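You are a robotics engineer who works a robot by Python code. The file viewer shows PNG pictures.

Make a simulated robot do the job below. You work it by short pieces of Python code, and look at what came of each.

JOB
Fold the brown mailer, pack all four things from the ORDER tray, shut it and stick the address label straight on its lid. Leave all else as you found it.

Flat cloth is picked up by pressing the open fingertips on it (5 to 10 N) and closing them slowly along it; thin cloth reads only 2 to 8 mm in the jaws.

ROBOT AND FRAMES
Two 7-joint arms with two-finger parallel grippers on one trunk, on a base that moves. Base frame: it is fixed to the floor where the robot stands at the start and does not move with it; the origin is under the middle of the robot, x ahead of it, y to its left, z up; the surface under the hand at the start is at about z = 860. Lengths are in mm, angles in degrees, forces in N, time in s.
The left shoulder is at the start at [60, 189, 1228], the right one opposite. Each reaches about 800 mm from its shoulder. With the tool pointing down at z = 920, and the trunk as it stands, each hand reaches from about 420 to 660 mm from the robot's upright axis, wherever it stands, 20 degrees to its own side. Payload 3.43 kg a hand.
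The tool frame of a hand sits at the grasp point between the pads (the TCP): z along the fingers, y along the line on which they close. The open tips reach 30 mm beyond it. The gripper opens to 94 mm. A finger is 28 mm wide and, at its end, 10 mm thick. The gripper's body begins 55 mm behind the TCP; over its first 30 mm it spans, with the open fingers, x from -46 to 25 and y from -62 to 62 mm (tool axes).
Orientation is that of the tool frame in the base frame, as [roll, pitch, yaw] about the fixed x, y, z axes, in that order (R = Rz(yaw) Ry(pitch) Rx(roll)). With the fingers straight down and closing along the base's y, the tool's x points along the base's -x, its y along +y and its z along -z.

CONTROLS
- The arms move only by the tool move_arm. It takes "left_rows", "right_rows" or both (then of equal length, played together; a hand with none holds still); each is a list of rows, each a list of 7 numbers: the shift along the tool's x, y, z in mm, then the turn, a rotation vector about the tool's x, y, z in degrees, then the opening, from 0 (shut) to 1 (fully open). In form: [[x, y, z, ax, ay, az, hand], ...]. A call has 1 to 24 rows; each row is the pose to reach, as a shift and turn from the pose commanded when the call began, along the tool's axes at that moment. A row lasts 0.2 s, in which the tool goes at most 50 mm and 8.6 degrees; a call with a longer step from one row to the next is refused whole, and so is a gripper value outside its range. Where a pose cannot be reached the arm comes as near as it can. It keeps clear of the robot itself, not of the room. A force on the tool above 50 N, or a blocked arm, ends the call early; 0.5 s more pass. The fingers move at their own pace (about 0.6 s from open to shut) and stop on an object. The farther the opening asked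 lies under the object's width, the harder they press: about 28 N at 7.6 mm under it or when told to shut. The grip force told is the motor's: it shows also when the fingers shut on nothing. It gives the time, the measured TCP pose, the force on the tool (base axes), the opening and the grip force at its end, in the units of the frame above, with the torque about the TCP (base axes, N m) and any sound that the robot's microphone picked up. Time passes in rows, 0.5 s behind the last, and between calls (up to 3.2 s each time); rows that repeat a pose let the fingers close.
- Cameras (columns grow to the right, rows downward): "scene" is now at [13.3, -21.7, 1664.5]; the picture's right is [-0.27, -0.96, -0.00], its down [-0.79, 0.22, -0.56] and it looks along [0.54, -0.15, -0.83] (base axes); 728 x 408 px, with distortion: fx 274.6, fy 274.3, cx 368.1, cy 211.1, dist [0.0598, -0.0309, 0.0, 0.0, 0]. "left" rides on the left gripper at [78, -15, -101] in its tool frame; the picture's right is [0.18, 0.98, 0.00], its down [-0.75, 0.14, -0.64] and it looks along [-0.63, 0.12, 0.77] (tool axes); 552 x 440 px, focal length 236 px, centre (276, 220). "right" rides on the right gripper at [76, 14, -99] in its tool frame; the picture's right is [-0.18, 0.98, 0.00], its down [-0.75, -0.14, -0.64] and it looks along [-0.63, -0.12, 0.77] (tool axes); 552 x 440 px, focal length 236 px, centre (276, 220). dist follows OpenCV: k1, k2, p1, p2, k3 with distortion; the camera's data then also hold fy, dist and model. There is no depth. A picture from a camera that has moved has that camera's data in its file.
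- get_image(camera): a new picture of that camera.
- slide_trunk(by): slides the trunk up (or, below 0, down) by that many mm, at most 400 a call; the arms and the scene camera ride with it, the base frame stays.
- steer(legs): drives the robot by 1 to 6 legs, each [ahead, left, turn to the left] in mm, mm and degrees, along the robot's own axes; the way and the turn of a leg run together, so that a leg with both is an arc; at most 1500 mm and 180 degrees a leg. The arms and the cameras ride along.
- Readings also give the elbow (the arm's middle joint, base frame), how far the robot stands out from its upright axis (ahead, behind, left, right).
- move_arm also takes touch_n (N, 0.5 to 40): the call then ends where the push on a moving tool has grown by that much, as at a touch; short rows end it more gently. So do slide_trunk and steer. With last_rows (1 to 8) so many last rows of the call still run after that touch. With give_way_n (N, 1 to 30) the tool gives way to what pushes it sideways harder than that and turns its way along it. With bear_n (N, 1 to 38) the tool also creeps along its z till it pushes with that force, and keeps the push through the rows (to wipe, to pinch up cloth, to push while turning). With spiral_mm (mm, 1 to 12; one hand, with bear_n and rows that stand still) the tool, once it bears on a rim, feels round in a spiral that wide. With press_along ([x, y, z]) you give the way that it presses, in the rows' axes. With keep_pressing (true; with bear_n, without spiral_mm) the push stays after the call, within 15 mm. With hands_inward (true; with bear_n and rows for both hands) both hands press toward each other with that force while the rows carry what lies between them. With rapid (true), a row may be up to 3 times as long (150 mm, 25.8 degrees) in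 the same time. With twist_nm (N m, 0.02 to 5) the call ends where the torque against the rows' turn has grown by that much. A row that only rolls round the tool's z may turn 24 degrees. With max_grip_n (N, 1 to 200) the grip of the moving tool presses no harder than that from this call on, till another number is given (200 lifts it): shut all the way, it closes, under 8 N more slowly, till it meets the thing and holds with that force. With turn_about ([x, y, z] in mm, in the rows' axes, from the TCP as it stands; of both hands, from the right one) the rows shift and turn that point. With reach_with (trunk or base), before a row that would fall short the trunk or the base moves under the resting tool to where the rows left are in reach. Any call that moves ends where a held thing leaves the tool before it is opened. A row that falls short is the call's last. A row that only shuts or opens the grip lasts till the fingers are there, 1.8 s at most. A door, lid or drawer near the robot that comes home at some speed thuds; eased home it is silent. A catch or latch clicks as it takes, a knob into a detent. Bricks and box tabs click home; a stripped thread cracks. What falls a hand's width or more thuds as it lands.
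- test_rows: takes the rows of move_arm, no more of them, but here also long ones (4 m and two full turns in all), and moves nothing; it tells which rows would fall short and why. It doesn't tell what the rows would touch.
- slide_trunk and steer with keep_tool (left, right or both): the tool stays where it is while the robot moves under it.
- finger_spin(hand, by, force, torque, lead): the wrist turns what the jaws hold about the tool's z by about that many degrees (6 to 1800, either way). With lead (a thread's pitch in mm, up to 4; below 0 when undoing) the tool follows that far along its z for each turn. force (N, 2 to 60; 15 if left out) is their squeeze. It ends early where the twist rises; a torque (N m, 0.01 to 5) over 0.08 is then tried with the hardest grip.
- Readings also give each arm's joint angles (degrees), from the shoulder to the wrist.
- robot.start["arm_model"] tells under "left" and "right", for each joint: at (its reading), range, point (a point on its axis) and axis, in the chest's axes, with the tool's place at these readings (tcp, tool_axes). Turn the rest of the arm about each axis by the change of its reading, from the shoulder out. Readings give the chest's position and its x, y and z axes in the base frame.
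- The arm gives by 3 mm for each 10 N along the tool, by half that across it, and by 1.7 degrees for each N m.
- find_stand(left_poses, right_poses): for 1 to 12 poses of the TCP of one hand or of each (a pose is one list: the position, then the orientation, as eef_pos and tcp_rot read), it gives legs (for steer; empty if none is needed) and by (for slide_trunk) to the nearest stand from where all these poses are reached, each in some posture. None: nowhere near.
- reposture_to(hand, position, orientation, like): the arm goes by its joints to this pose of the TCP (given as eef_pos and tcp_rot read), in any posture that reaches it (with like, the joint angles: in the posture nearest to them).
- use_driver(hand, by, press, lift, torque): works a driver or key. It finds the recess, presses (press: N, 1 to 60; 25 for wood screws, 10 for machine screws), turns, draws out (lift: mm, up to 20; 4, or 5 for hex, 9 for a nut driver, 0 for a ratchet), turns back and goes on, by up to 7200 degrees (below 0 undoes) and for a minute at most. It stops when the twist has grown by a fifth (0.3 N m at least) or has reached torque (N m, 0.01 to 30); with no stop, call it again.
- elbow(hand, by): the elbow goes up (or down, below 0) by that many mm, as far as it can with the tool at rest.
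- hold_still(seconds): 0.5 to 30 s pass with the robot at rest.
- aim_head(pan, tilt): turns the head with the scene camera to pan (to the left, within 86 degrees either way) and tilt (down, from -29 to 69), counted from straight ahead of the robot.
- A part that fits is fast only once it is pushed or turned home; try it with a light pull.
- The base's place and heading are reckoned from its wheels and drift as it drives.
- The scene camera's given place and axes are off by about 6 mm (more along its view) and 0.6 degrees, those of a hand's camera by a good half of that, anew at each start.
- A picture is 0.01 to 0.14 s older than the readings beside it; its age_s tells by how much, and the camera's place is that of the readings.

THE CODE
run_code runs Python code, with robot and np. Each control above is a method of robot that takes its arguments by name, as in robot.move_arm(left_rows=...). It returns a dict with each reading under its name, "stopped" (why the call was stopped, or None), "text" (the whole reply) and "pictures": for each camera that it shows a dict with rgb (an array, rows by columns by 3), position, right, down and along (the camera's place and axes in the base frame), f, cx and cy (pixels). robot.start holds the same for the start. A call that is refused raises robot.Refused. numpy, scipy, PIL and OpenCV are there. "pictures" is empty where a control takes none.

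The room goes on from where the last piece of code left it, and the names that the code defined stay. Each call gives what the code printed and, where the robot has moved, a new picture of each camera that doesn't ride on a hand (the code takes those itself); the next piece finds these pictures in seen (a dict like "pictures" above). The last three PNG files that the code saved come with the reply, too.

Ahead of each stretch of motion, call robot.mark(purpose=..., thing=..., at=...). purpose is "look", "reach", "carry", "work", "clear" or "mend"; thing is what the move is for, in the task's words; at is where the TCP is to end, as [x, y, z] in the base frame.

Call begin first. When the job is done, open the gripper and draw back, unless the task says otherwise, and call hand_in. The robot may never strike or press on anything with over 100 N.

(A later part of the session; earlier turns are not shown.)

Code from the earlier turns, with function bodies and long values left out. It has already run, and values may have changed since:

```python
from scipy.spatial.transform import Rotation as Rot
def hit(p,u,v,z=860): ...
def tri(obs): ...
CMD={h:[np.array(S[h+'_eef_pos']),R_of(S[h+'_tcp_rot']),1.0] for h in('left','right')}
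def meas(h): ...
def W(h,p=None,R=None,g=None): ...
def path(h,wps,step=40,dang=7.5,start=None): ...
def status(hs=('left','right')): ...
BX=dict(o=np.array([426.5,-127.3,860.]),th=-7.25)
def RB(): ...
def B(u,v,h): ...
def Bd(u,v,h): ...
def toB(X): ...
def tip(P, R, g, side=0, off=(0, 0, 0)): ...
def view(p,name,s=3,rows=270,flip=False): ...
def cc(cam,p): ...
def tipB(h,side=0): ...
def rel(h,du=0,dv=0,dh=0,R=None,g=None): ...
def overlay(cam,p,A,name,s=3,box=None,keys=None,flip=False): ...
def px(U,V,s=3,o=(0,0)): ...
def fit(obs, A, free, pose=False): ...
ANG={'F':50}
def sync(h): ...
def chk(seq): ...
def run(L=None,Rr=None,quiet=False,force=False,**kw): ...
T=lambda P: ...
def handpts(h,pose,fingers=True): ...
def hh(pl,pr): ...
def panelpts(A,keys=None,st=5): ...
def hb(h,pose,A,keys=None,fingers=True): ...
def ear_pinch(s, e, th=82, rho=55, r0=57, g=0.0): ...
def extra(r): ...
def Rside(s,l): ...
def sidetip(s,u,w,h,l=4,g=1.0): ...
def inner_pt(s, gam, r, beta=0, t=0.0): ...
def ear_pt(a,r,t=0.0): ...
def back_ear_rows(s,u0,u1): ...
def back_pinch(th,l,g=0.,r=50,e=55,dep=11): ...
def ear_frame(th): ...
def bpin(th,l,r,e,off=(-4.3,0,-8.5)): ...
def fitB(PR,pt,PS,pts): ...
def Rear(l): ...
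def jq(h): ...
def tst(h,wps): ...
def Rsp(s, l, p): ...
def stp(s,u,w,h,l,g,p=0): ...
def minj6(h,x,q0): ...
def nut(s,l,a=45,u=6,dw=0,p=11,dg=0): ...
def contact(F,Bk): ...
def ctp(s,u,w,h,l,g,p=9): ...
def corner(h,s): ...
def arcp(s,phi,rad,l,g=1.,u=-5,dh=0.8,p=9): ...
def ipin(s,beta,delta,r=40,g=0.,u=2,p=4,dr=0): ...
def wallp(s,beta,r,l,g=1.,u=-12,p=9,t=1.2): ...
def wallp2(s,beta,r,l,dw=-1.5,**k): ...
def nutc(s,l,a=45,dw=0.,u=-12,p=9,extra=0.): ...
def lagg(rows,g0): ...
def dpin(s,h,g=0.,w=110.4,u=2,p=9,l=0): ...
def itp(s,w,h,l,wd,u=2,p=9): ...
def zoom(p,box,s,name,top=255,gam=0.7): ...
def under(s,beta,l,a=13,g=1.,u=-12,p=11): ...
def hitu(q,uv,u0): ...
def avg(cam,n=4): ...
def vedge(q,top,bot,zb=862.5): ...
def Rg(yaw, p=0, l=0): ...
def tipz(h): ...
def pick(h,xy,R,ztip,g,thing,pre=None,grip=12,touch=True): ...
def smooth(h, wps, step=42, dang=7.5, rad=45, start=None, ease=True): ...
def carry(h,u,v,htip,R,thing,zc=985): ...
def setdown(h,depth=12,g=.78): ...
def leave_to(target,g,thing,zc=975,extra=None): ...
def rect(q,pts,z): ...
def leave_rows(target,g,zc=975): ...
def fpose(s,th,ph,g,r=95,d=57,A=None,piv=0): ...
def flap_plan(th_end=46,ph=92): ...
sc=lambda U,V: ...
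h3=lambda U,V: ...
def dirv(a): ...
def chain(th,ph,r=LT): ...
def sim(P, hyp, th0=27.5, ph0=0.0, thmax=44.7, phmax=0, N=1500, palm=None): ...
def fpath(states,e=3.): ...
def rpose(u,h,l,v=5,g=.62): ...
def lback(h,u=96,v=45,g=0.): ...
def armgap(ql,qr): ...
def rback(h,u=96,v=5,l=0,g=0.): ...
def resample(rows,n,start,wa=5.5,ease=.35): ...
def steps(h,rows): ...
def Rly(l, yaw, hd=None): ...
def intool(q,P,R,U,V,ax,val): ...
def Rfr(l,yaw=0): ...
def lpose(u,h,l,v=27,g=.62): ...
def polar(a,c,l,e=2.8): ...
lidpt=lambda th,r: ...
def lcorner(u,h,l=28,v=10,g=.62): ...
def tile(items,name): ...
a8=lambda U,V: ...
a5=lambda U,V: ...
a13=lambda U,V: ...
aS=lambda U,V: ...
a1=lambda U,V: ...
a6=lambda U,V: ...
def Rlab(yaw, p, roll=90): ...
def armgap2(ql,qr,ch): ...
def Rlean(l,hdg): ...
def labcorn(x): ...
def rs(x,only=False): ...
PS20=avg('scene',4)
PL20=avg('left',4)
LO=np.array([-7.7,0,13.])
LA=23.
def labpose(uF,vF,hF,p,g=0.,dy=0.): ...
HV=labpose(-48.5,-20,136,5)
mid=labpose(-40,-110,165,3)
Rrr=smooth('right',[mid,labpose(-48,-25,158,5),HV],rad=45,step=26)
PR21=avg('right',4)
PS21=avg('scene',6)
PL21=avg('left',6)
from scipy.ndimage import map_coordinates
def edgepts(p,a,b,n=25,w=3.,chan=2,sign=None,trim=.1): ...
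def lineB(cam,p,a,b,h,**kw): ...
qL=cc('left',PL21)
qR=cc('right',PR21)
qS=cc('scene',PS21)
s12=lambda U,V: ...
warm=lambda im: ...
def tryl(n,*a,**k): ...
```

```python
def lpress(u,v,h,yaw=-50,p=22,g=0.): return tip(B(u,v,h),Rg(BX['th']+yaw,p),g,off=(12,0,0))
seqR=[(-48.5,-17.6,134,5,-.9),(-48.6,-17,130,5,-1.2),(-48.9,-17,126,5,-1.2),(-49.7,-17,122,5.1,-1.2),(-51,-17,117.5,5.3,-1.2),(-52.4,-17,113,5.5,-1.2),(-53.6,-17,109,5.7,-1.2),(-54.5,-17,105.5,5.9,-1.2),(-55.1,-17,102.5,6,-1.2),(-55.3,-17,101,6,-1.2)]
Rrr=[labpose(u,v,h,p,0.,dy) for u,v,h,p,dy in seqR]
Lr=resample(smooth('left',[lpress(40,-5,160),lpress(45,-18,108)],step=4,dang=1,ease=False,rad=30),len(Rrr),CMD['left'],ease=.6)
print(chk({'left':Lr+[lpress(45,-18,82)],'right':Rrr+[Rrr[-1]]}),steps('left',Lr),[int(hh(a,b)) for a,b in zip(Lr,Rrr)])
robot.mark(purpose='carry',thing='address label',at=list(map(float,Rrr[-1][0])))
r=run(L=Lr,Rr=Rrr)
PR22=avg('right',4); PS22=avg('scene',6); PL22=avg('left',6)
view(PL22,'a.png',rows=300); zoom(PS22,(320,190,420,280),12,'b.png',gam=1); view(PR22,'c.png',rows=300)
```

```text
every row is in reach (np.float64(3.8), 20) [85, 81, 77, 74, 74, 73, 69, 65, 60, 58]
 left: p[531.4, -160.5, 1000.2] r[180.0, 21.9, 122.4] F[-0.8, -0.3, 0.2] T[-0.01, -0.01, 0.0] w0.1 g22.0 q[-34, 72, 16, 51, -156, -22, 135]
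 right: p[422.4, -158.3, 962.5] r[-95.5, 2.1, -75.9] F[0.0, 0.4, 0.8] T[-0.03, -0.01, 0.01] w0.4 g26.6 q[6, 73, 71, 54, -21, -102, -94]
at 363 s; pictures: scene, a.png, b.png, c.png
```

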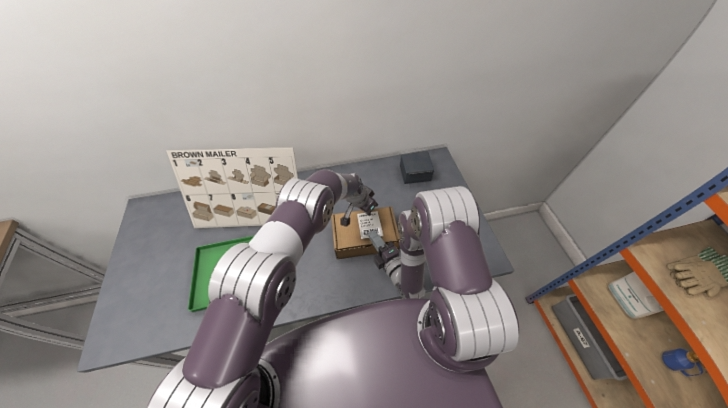

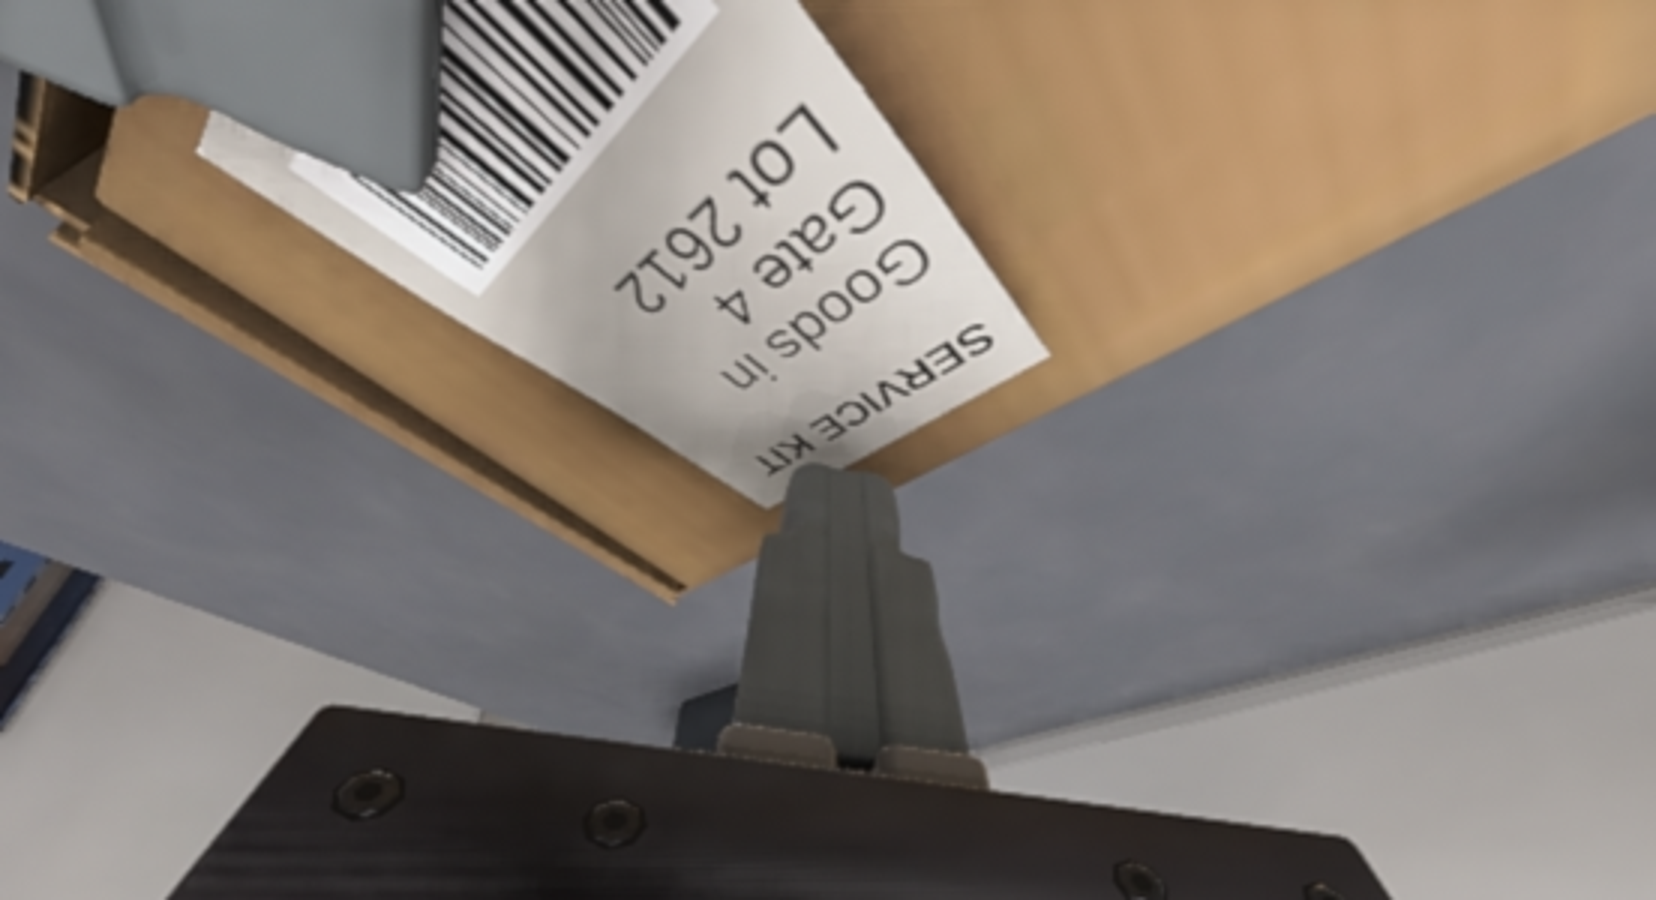

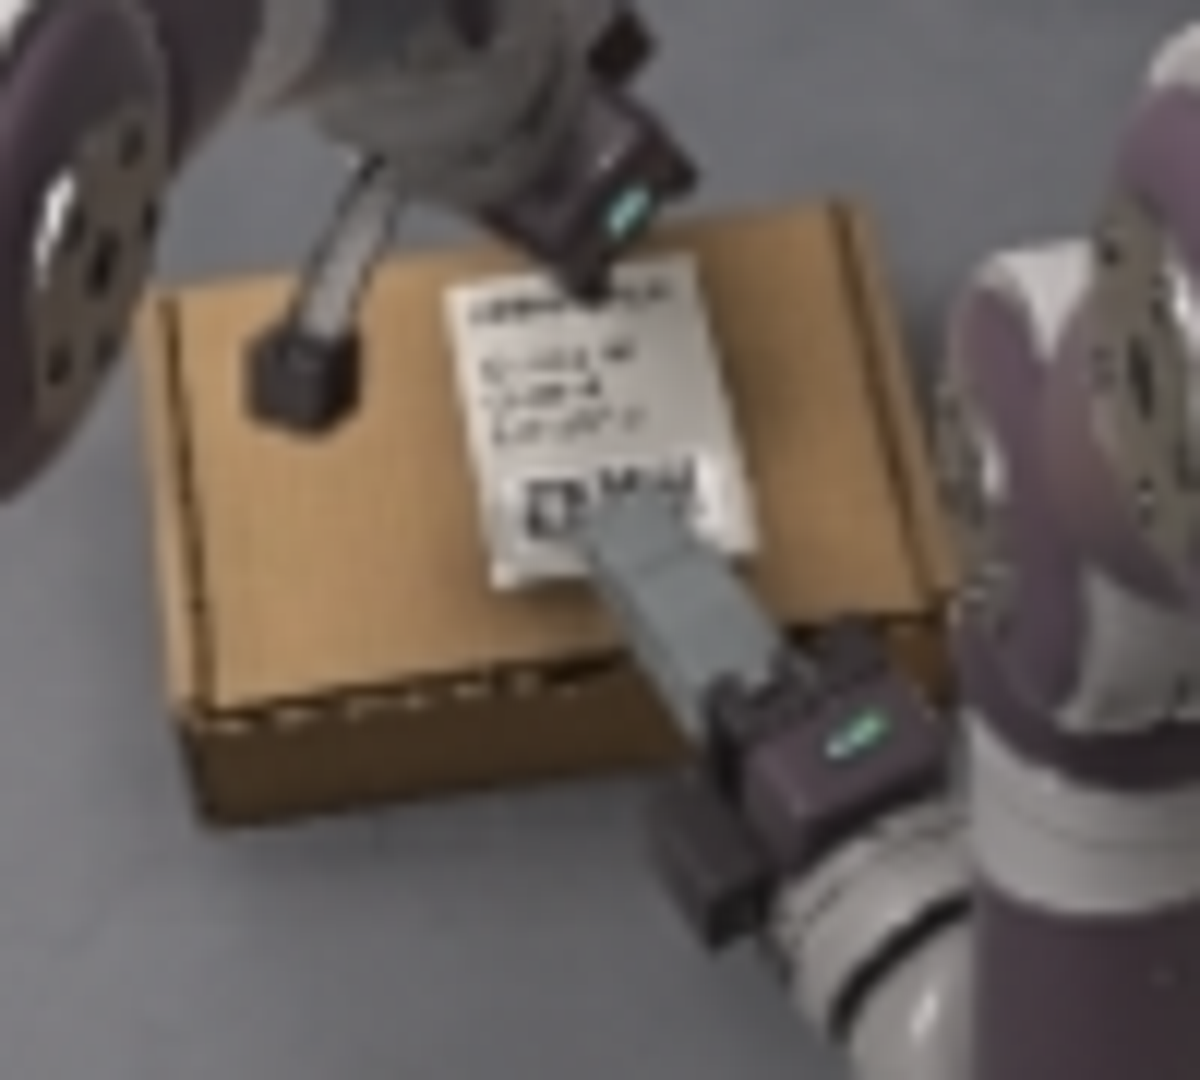

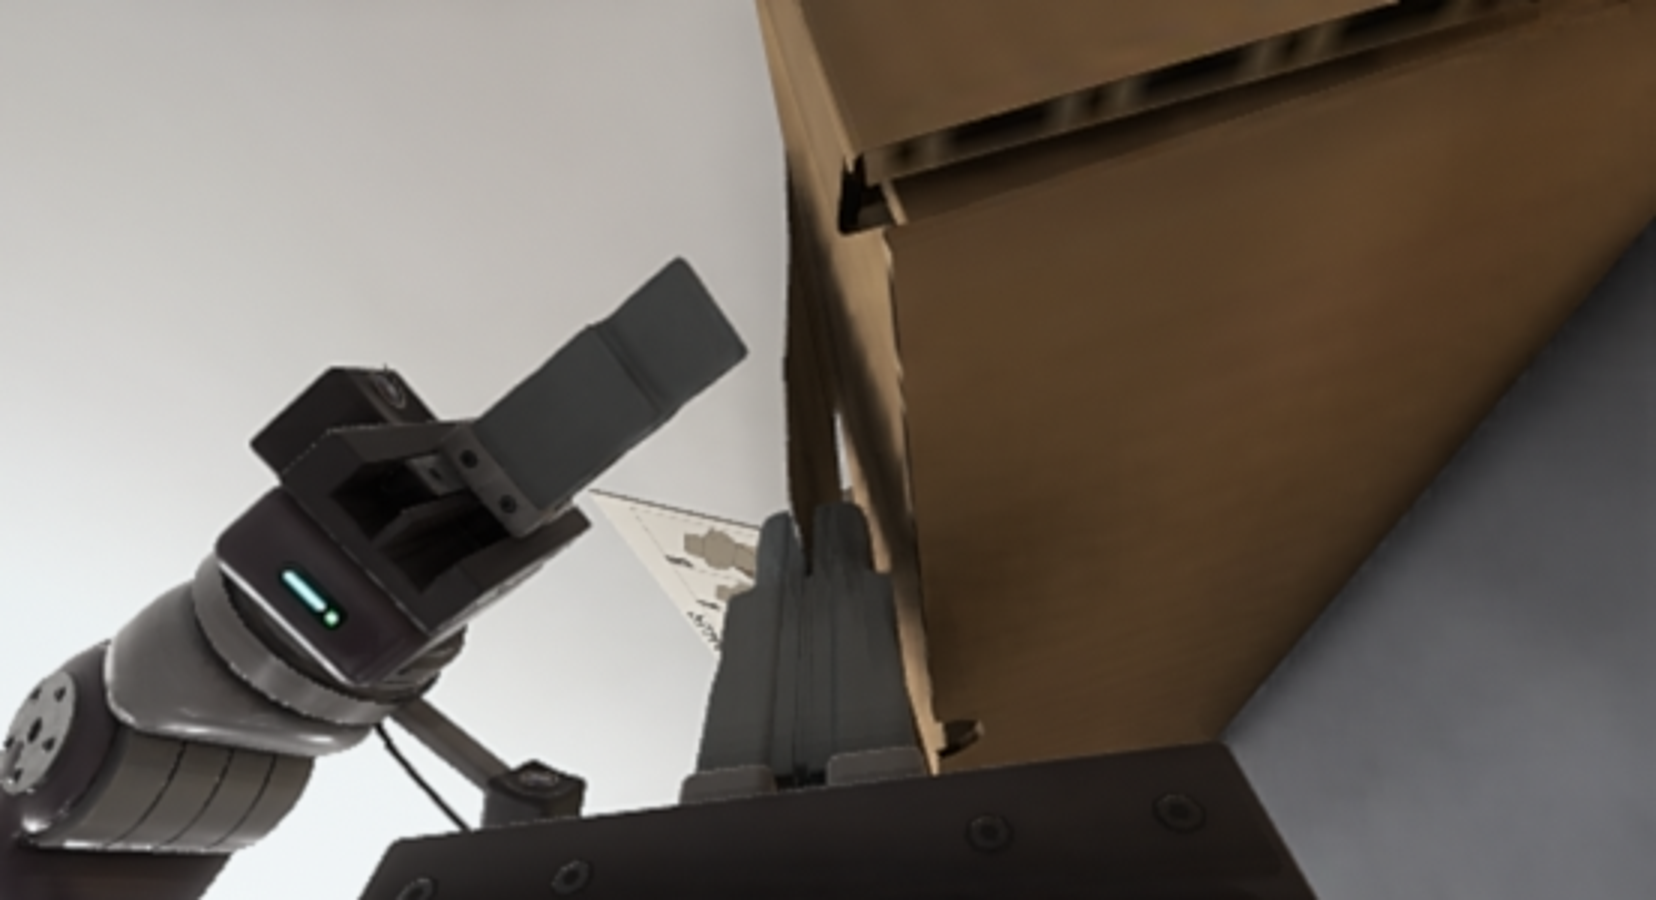

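```python
tryl('label far','left',PL22,px(850,467),px(1050,355),86,chan=2,w=2)
tryl('lid rear','left',PL22,px(900,485),px(1650,115),85.6,chan=warm,w=2.5)
tryl('label left far','left',PL22,px(1050,355),px(985,268),86.8,chan=2,w=2)
tryl('label right far','left',PL22,px(765,509),px(690,452),86.8,chan=2,w=2)
tryl('lid right','left',PL22,px(110,205),px(680,583),85,chan=0,w=2)
q=cc('left',PL22)
for n,p,h in [('BL',(1050,355),86),('BR',(766,510),86),('FR',(196,152),100.5),('lidFR',(98,197),84),('lidBR',(688,588),85.6)]: print(n,toB(hit(q,*px(*p),860+h)).round(1))
print(tipB('right').round(1),tipB('left').round(1))
```

```text
label far (array([60.1, -3.2, 86. ]), np.float64(-0.51), np.float64(0.03))
lid rear (array([73.2, 51. , 85.6]), np.float64(-0.44), np.float64(0.06))
label left far (array([47.9, 19.4, 86.8]), np.float64(1.63), np.float64(0.03))
label right far (array([ 46.6, -56.8,  86.8]), np.float64(6.09), np.float64(0.08))
lid right (array([-11.2, -98.2,  85. ]), np.float64(-2.01), np.float64(0.06))
BL [60.2 19.5 86. ]
BR [ 59.8 -56.3  86. ]
FR [-52.6 -56.6 100.5]
lidFR [-65.5 -96.8  84. ]
lidBR [  71.3 -100.8   85.6]
[-36.2 -18.7  99.6] [ 51.7 -26.  112.4]
at 363 s; pictures: none, as the robot has not moved
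```

```python
Lr=[lpress(46,-18,h) for h in (103,98,93,90,88,86.5,85,83.5,82,80.5)]
robot.mark(purpose='work',thing='address label, pressing its far end on',at=list(map(float,lpress(46,-18,85)[0])))
r=run(L=Lr,touch_n=7); print(r['stopped'],tipB('left').round(1)); status(['right'])
PR23=avg('right',3); PL23=avg('left',4)
view(PL23,'a.png',rows=300); zoom(PR23,(200,0,340,220),5,'c.png',top=200)
```

```text
t 365.5 stopped in row 10 (left hand): the force on the tool changed by as much as was asked; the commanded pose now lies on the row's line, as far along as the tool got
 left: p[533.4, -159.6, 977.5] r[180.0, 21.9, 122.4] F[-0.3, 0.4, 0.6] T[0.0, -0.02, -0.03] w0.1 g21.5 q[-33, 77, 15, 48, -156, -22, 135]
stopped in row 10 (left hand): the force on the tool changed by as much as was asked; the commanded pose now lies on the row's line, as far along as the tool got [ 53.5 -24.8  89.7]
 right: p[423.6, -157.6, 961.4] r[-95.5, 2.2, -76.1] F[0.4, -0.6, -0.6] T[0.04, -0.01, -0.02] w0.4 g26.7 q[6, 73, 71, 54, -20, -102, -94]
at 366 s; pictures: scene, a.png, c.png
```

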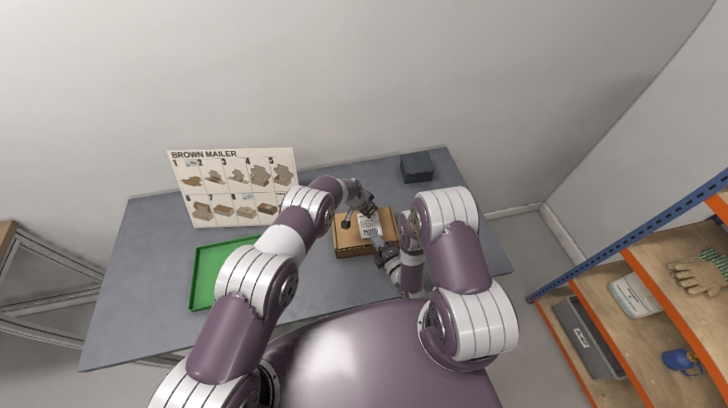

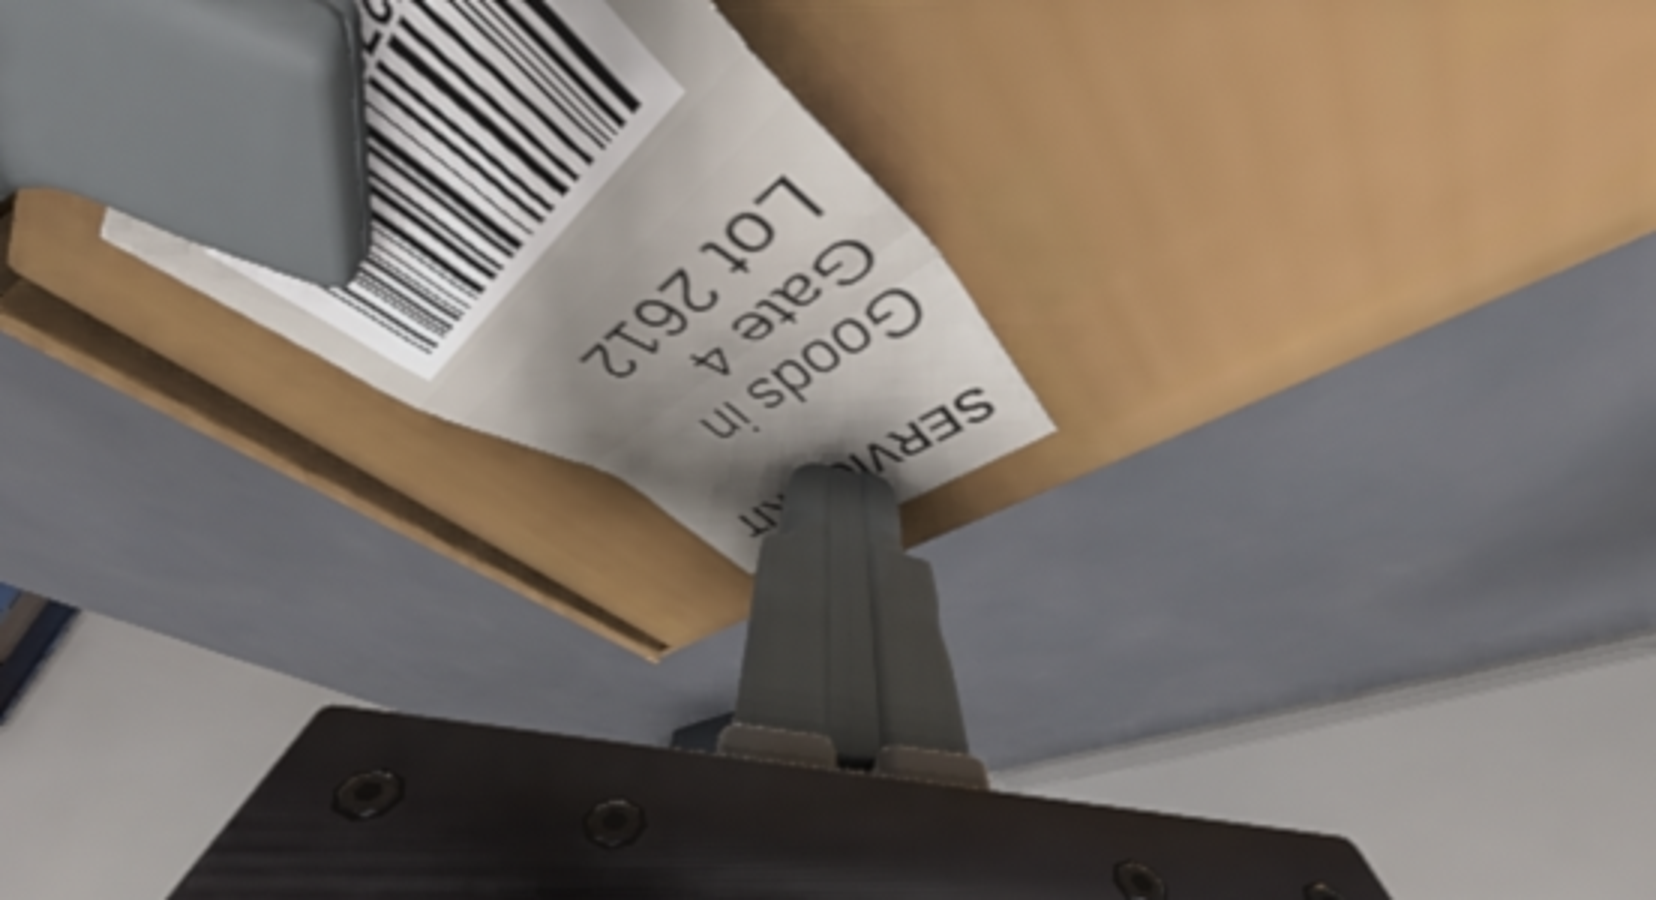

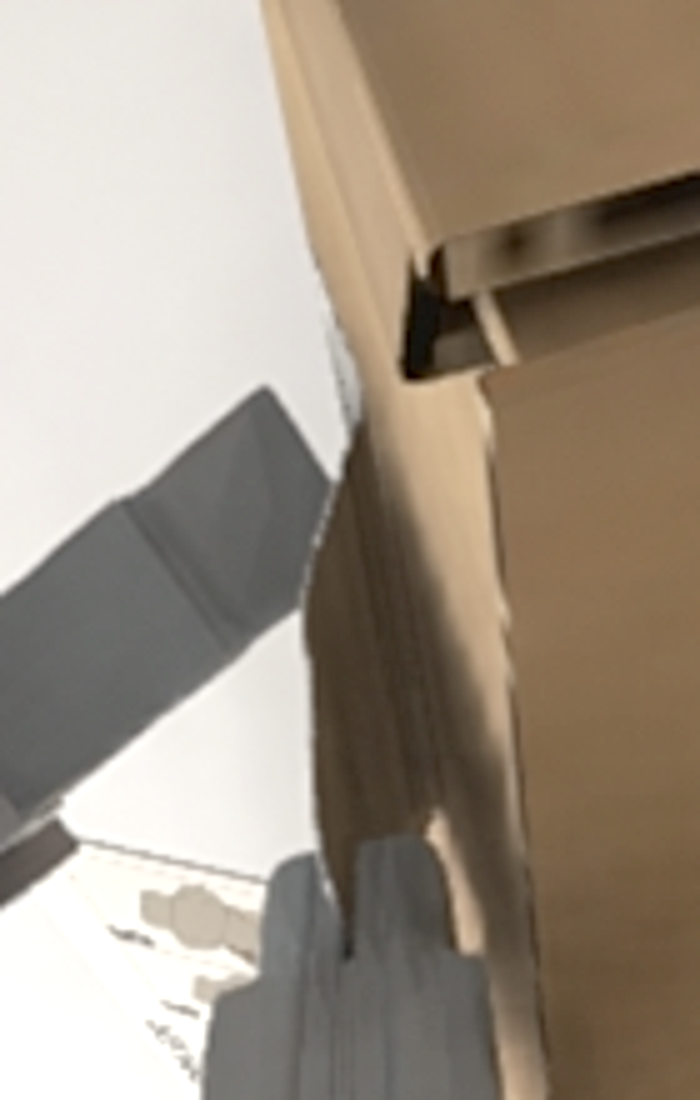

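```python
tryl('label far','left',PL23,px(905,500),px(1057,430),86,chan=2,w=2)
tryl('lid rear','left',PL23,px(910,547),px(1650,232),85.6,chan=warm,w=2.5)
tryl('label left far','left',PL23,px(1057,430),px(945,260),86,chan=2,w=2)
sync('left'); c=CMD['right']
hl=rel('left',0,0,-2.2)
o=W('right',c[0]+[0,0,2.5],None,.09)
Rrr=[W('right',c[0]+[0,0,1.2],None,.0),o,o]+path('right',[W('right',o[0]+Bd(-10,0,0),None,.09),W('right',o[0]+Bd(-26,-2,0),None,.09),W('right',o[0]+Bd(-48,-14,3),None,.09)],step=12,start=o)
print(chk({'left':[hl]*len(Rrr),'right':Rrr}))
robot.mark(purpose='clear',thing='address label',at=list(map(float,Rrr[-1][0])))
r=run(L=[hl],Rr=Rrr)
PR24=avg('right',3); PL24=avg('left',4); PS24=avg('scene',4)
view(PL24,'a.png',rows=300); zoom(PS24,(320,190,420,280),10,'b.png',gam=1); zoom(PR24,(200,0,340,220),5,'c.png',top=200)
```

```text
label far (array([59.3,  6. , 86. ]), np.float64(-0.87), np.float64(0.03))
lid rear (array([72.9, 49.1, 85.6]), np.float64(-0.43), np.float64(0.05))
label left far (array([39.2, 21.4, 86. ]), np.float64(-1.18), np.float64(0.04))
every row is in reach
 left: p[533.0, -159.8, 977.4] r[179.7, 22.1, 122.3] F[0.0, 2.3, 4.2] T[0.03, 0.01, -0.03] w0.1 g21.8 q[-34, 77, 15, 48, -156, -22, 135]
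 right: p[374.4, -164.9, 966.5] r[-95.6, 2.2, -76.1] F[0.0, 0.4, 0.5] T[0.01, 0.01, -0.01] w8.4 g0.0 q[12, 73, 77, 56, -27, -107, -99]
at 368 s; pictures: scene, a.png, b.png, c.png
```

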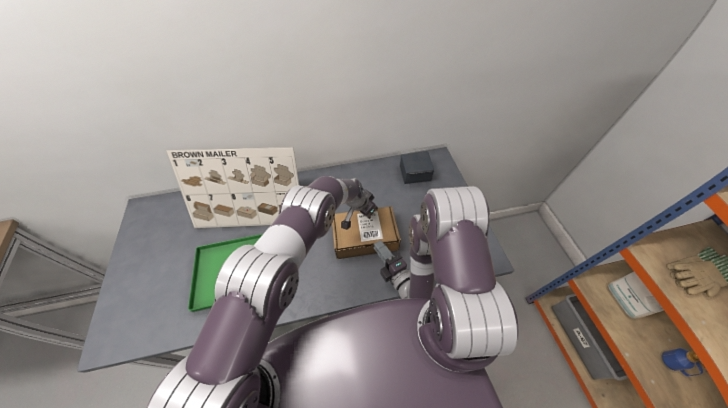

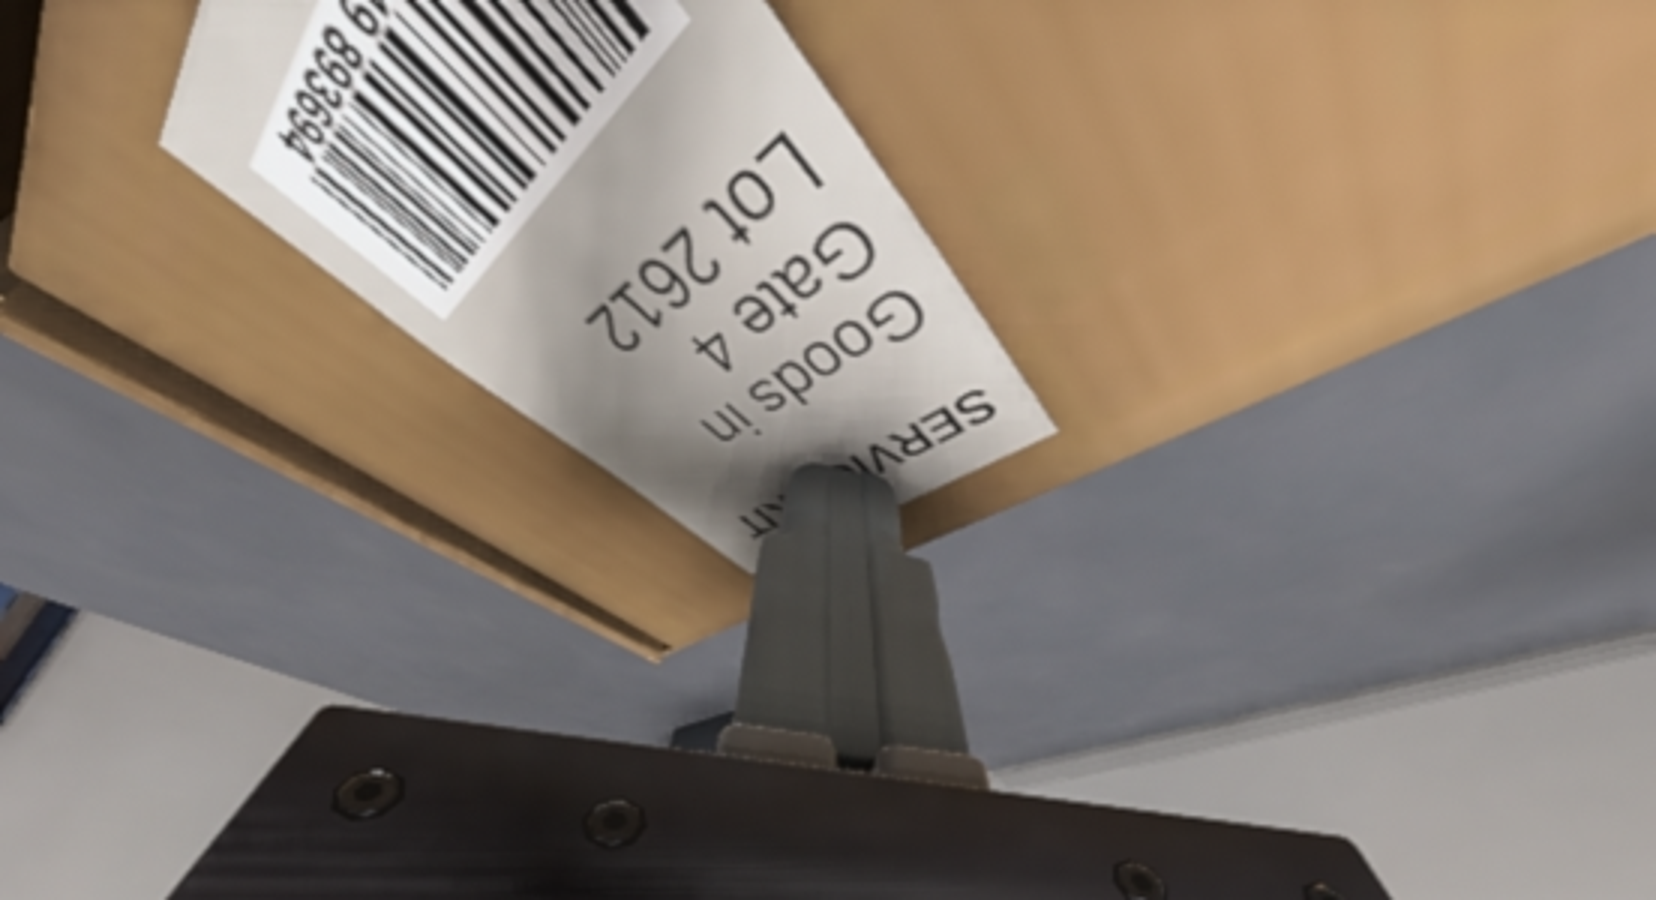

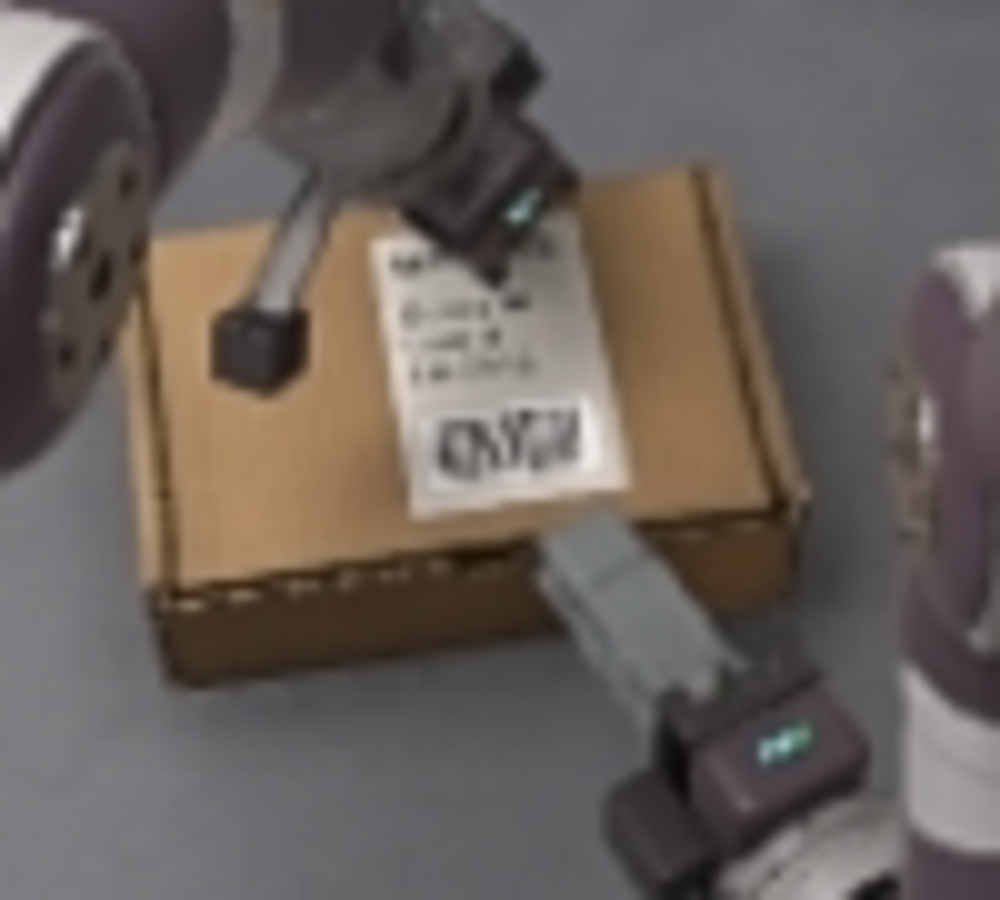

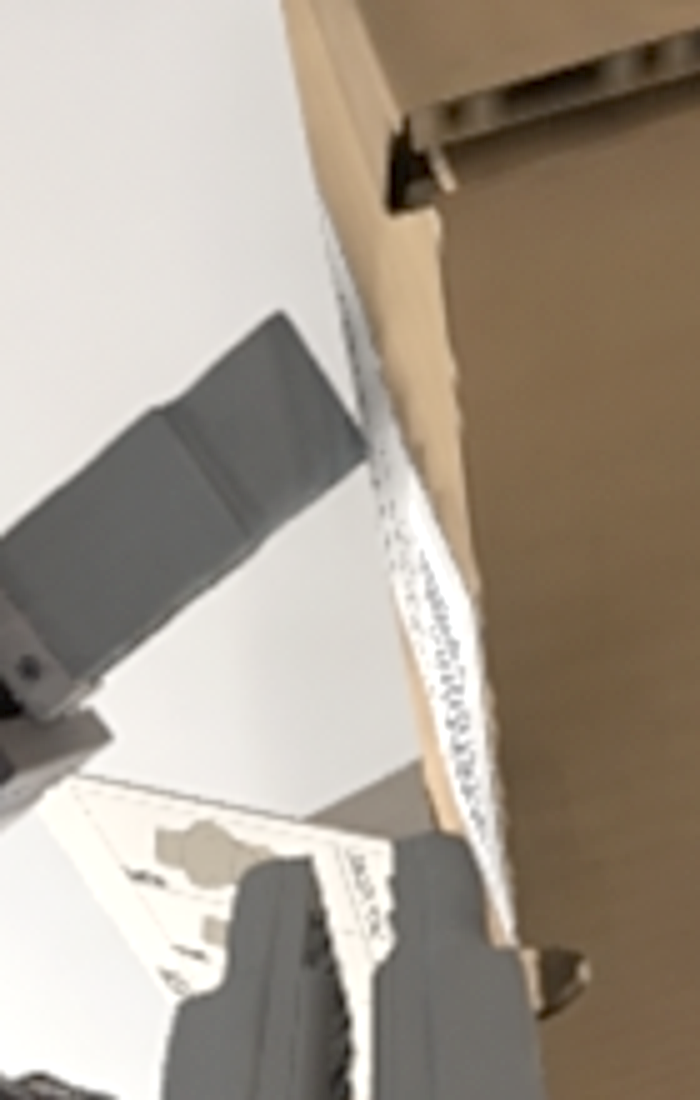

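```python
c=CMD['left']; t0=toB(c[0]+c[1]@[12,0,30]); print(t0.round(1)); RP=c[1].copy()
def lwipe(u,v,dh=0): return tip(B(u,v,t0[2]-1.3-(46-u)*.026+dh),RP,0.,off=(12,0,0))
us=[46,42,34,25,16,7,-2,-11,-20,-29,-37,-43,-46]
Lr=[lwipe(u,t0[1]) for u in us]
c=CMD['right']; RREST=[B(-95,-190,150),Rlab(BX['th']+20,14),.6]
Rrr=resample(smooth('right',[W('right',c[0]+Bd(-6,-50,12),None,.3),RREST],step=4,dang=1,ease=False),len(Lr),c,ease=.6)
print(chk({'left':Lr,'right':Rrr}),steps('right',Rrr),min(int(hh(a,b)) for a,b in zip(Lr,Rrr)),min(int(hb('right',x,ANG,['F','lid','sR','oR'])) for x in Rrr))
robot.mark(purpose='work',thing='address label, smoothing it on',at=list(map(float,Lr[-1][0])))
r=run(L=Lr,Rr=Rrr); print(tipB('left').round(1))
PR25=avg('right',3); PL25=avg('left',4); PS25=avg('scene',4)
view(PL25,'a.png',rows=300); overlay('scene',PS25,ANG,'b.png',s=10,box=(320,190,420,280),keys=['lid','F','sL','sR'])
```

```text
[ 46.3 -16.3  83. ]
every row is in reach (np.float64(1.3), 16) 56 7
  left off by [ 5.1 -1.9  7.2] mm, 0.7 deg
 left: p[446.7, -149.7, 978.8] r[179.4, 22.4, 122.2] F[5.8, 0.1, 12.3] T[0.05, -0.21, -0.01] w0.1 g22.3 q[-39, 54, 44, 56, -130, -9, 112]
 right: p[372.2, -311.1, 1009.6] r[-103.8, 0.1, -77.9] F[-0.2, 0.8, -0.7] T[0.0, 0.0, 0.01] w56.2 g0.2 q[55, 52, 74, 68, -64, -82, -103]
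[-33.3 -26.7  91.1]
at 372 s; pictures: scene, a.png, b.png
```

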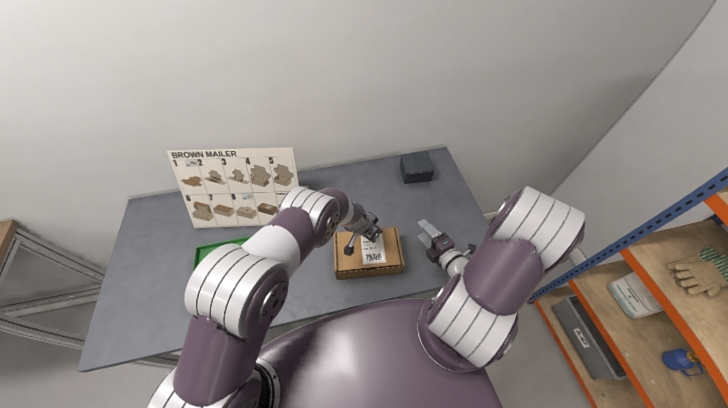

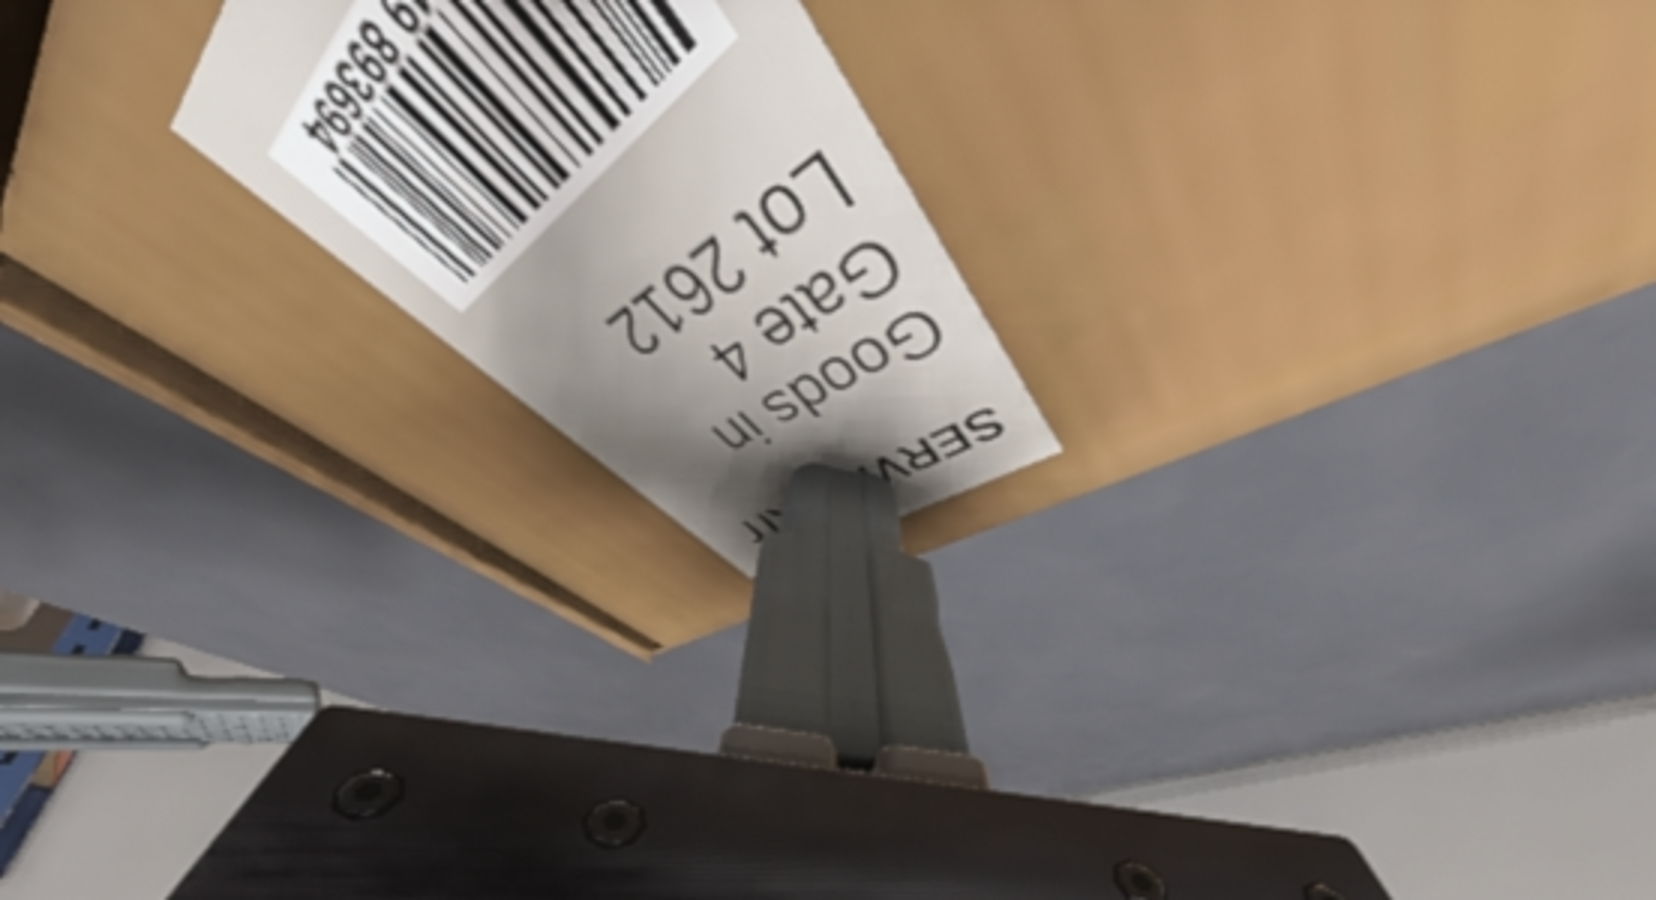

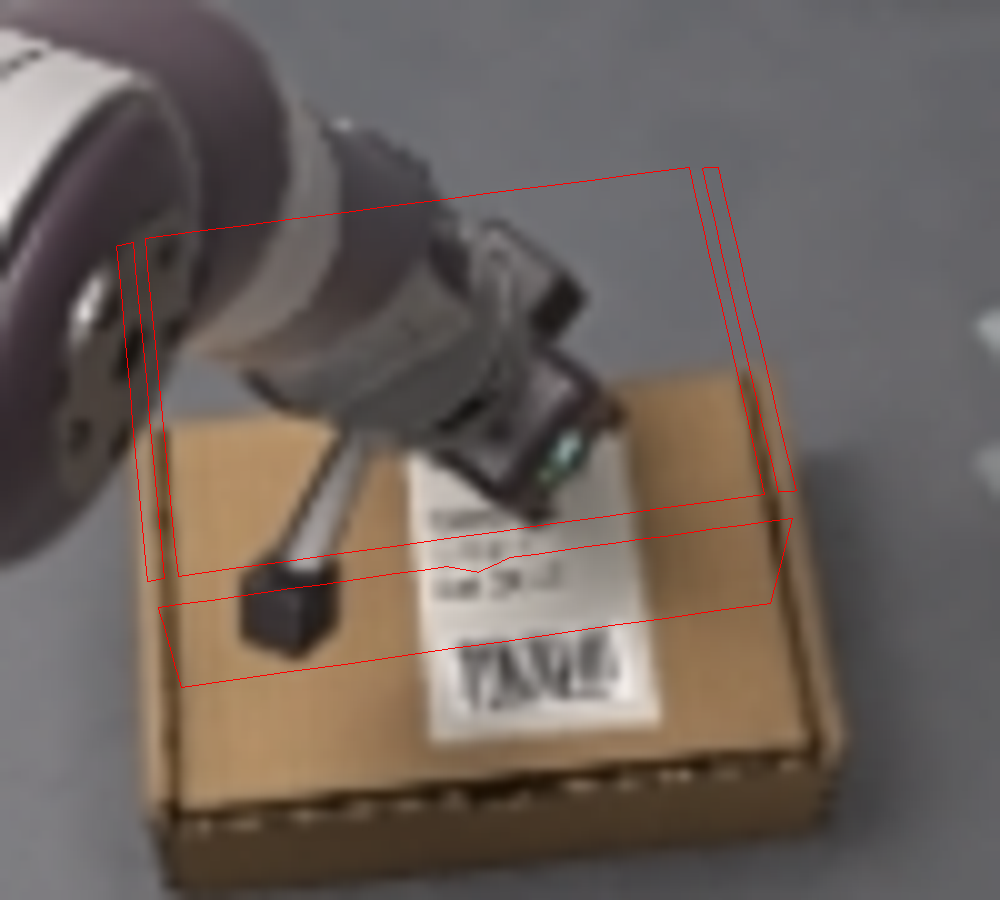

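```python
BXold=dict(o=BX['o'].copy(),th=BX['th'])
BX['o']=B(-87,-3,0); BX['th']=-11
s10=lambda U,V:np.array(px(U,V,10,(320,190)))
A2=dict(ANG)
obs=[('left',PL25,'lid',(154.4,-102,0),h3(664,648)),('left',PL25,'oR',(72.5,-196.3,0),h3(652,660)),('scene',PS25,'lid',(293,102,0),s10(180,800)),('scene',PS25,'lid',(293,-102,0),s10(807,745)),('scene',PS25,'lid',(154.4,-102,0),s10(740,375))]
fit(obs,A2,[],pose=True)
tryl('label far','left',PL25,px(905,516),px(1062,451),86,chan=2,w=2)
tryl('lid rear','left',PL25,px(915,555),px(1650,284),85.6,chan=warm,w=2.5)
tryl('label left','left',PL25,px(1062,451),px(805,5),85.3,chan=2,w=2)
tryl('label right','left',PL25,px(750,576),px(172,127),85.3,chan=2,w=2)
q=cc('left',PL25)
for n,p,h in [('BL',(1062,451),86),('FR',(170,127),84)]: print(n,toB(hit(q,*px(*p),860+h)).round(1))
P_,R_=meas('left'); print(toB(P_+R_@[12,0,30]).round(1), toB(CMD['left'][0]+CMD['left'][1]@[12,0,30]).round(1))
overlay('scene',PS25,ANG,'b.png',s=10,box=(320,200,420,290),keys=['lid','F','sL','sR'])
```

```text
{} pose [ 405.2 -122.3  860. ] -9.85 res [ 1.4  0.3 -1.8 -0.4  0.2  0.4 -0.3 -1.  -0.5 -0.5]
label far (array([59.5,  2.6, 86. ]), np.float64(-1.76), np.float64(0.03))
lid rear (array([73.9, 47.3, 85.6]), np.float64(-1.2), np.float64(0.04))
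label left (array([15. , 19.3, 85.3]), np.float64(-1.64), np.float64(0.04))
label right (array([-11.5, -54.3,  85.3]), np.float64(-3.01), np.float64(0.02))
BL [60.  18.1 86. ]
FR [-54.6 -53.3  84. ]
[ 46.  -20.   86.5] [ 40.4 -18.2  79.3]
at 372 s; pictures: b.png
```

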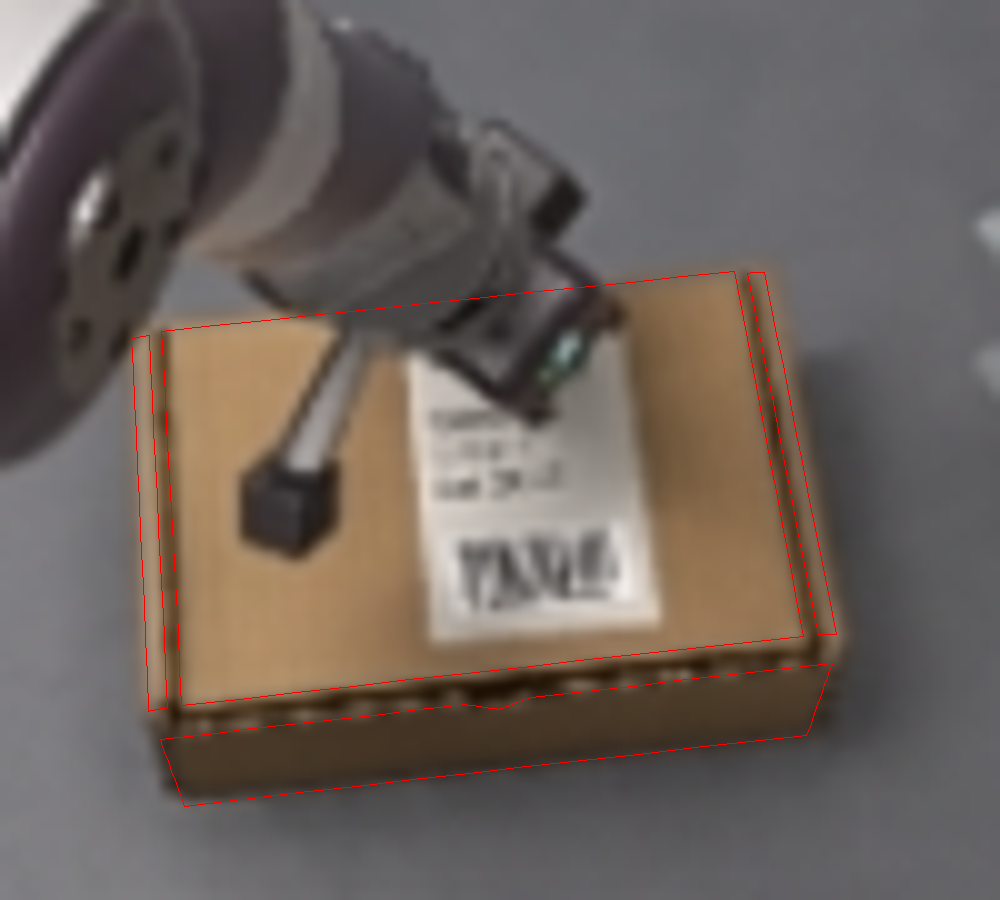

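```python
BX['th']=-11.0
def ldab(u,h,v=-18.5): return tip(B(u,v,h),RP,0.,off=(12,0,0))
def dab(u,hs,u0):
    return [ldab((u0+u)/2,93),ldab(u,90.5),ldab(u,hs-1.5),ldab(u,hs-5.5),ldab(u,hs-5.5),ldab(u,hs-5.5)]
c=CMD['left']; t1=toB(c[0]+c[1]@[12,0,30]); print(t1.round(1))
first=[ldab(t1[0]+4,86,t1[1]),ldab(t1[0]+3,91,t1[1])]
D1=first+dab(16,85,44); D2=[ldab(16,89)]+dab(-13,84.3,16); D3=[ldab(-13,88.5)]+dab(-42,83.5,-13)
print(chk({'left':D1+D2+D3}))
robot.mark(purpose='work',thing='address label, pressing it on',at=list(map(float,D3[-1][0])))
for D in (D1,D2,D3):
    r=run(L=D); P_,R_=meas('left'); print(toB(P_+R_@[12,0,30]).round(1))
PL26=avg('left',4); PS26=avg('scene',4); PR26=avg('right',3)
view(PL26,'a.png',rows=300); overlay('scene',PS26,ANG,'b.png',s=10,box=(320,200,420,290),keys=['lid','F','sL','sR'])
```

```text
[ 40.8 -17.4  79.3]
every row is in reach
  left off by [-1.  -0.7  5.4] mm, 0.2 deg
 left: p[416.3, -144.0, 977.2] r[179.9, 22.1, 122.4] F[-0.1, 0.0, 10.2] T[0.01, 0.0, 0.02] w0.1 g22.0 q[-40, 47, 54, 53, -123, -8, 107]
[ 15.2 -19.3  84.9]
  left off by [-1.1 -0.2  5.9] mm, 0.3 deg
 left: p[387.8, -137.9, 977.0] r[179.7, 22.0, 122.4] F[0.8, 2.8, 10.1] T[0.12, -0.06, 0.02] w0.1 g22.6 q[-42, 40, 66, 50, -117, -6, 103]
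[-13.9 -18.6  84.7]
  left off by [-1.7 -1.   4.8] mm, 0.2 deg
 left: p[358.6, -133.1, 975.1] r[179.9, 22.0, 122.2] F[-0.8, 0.1, 10.1] T[0.03, 0.04, -0.02] w0.1 g21.9 q[-45, 33, 78, 46, -112, -5, 100]
[-43.6 -19.6  82.8]
at 376 s; pictures: scene, a.png, b.png
```

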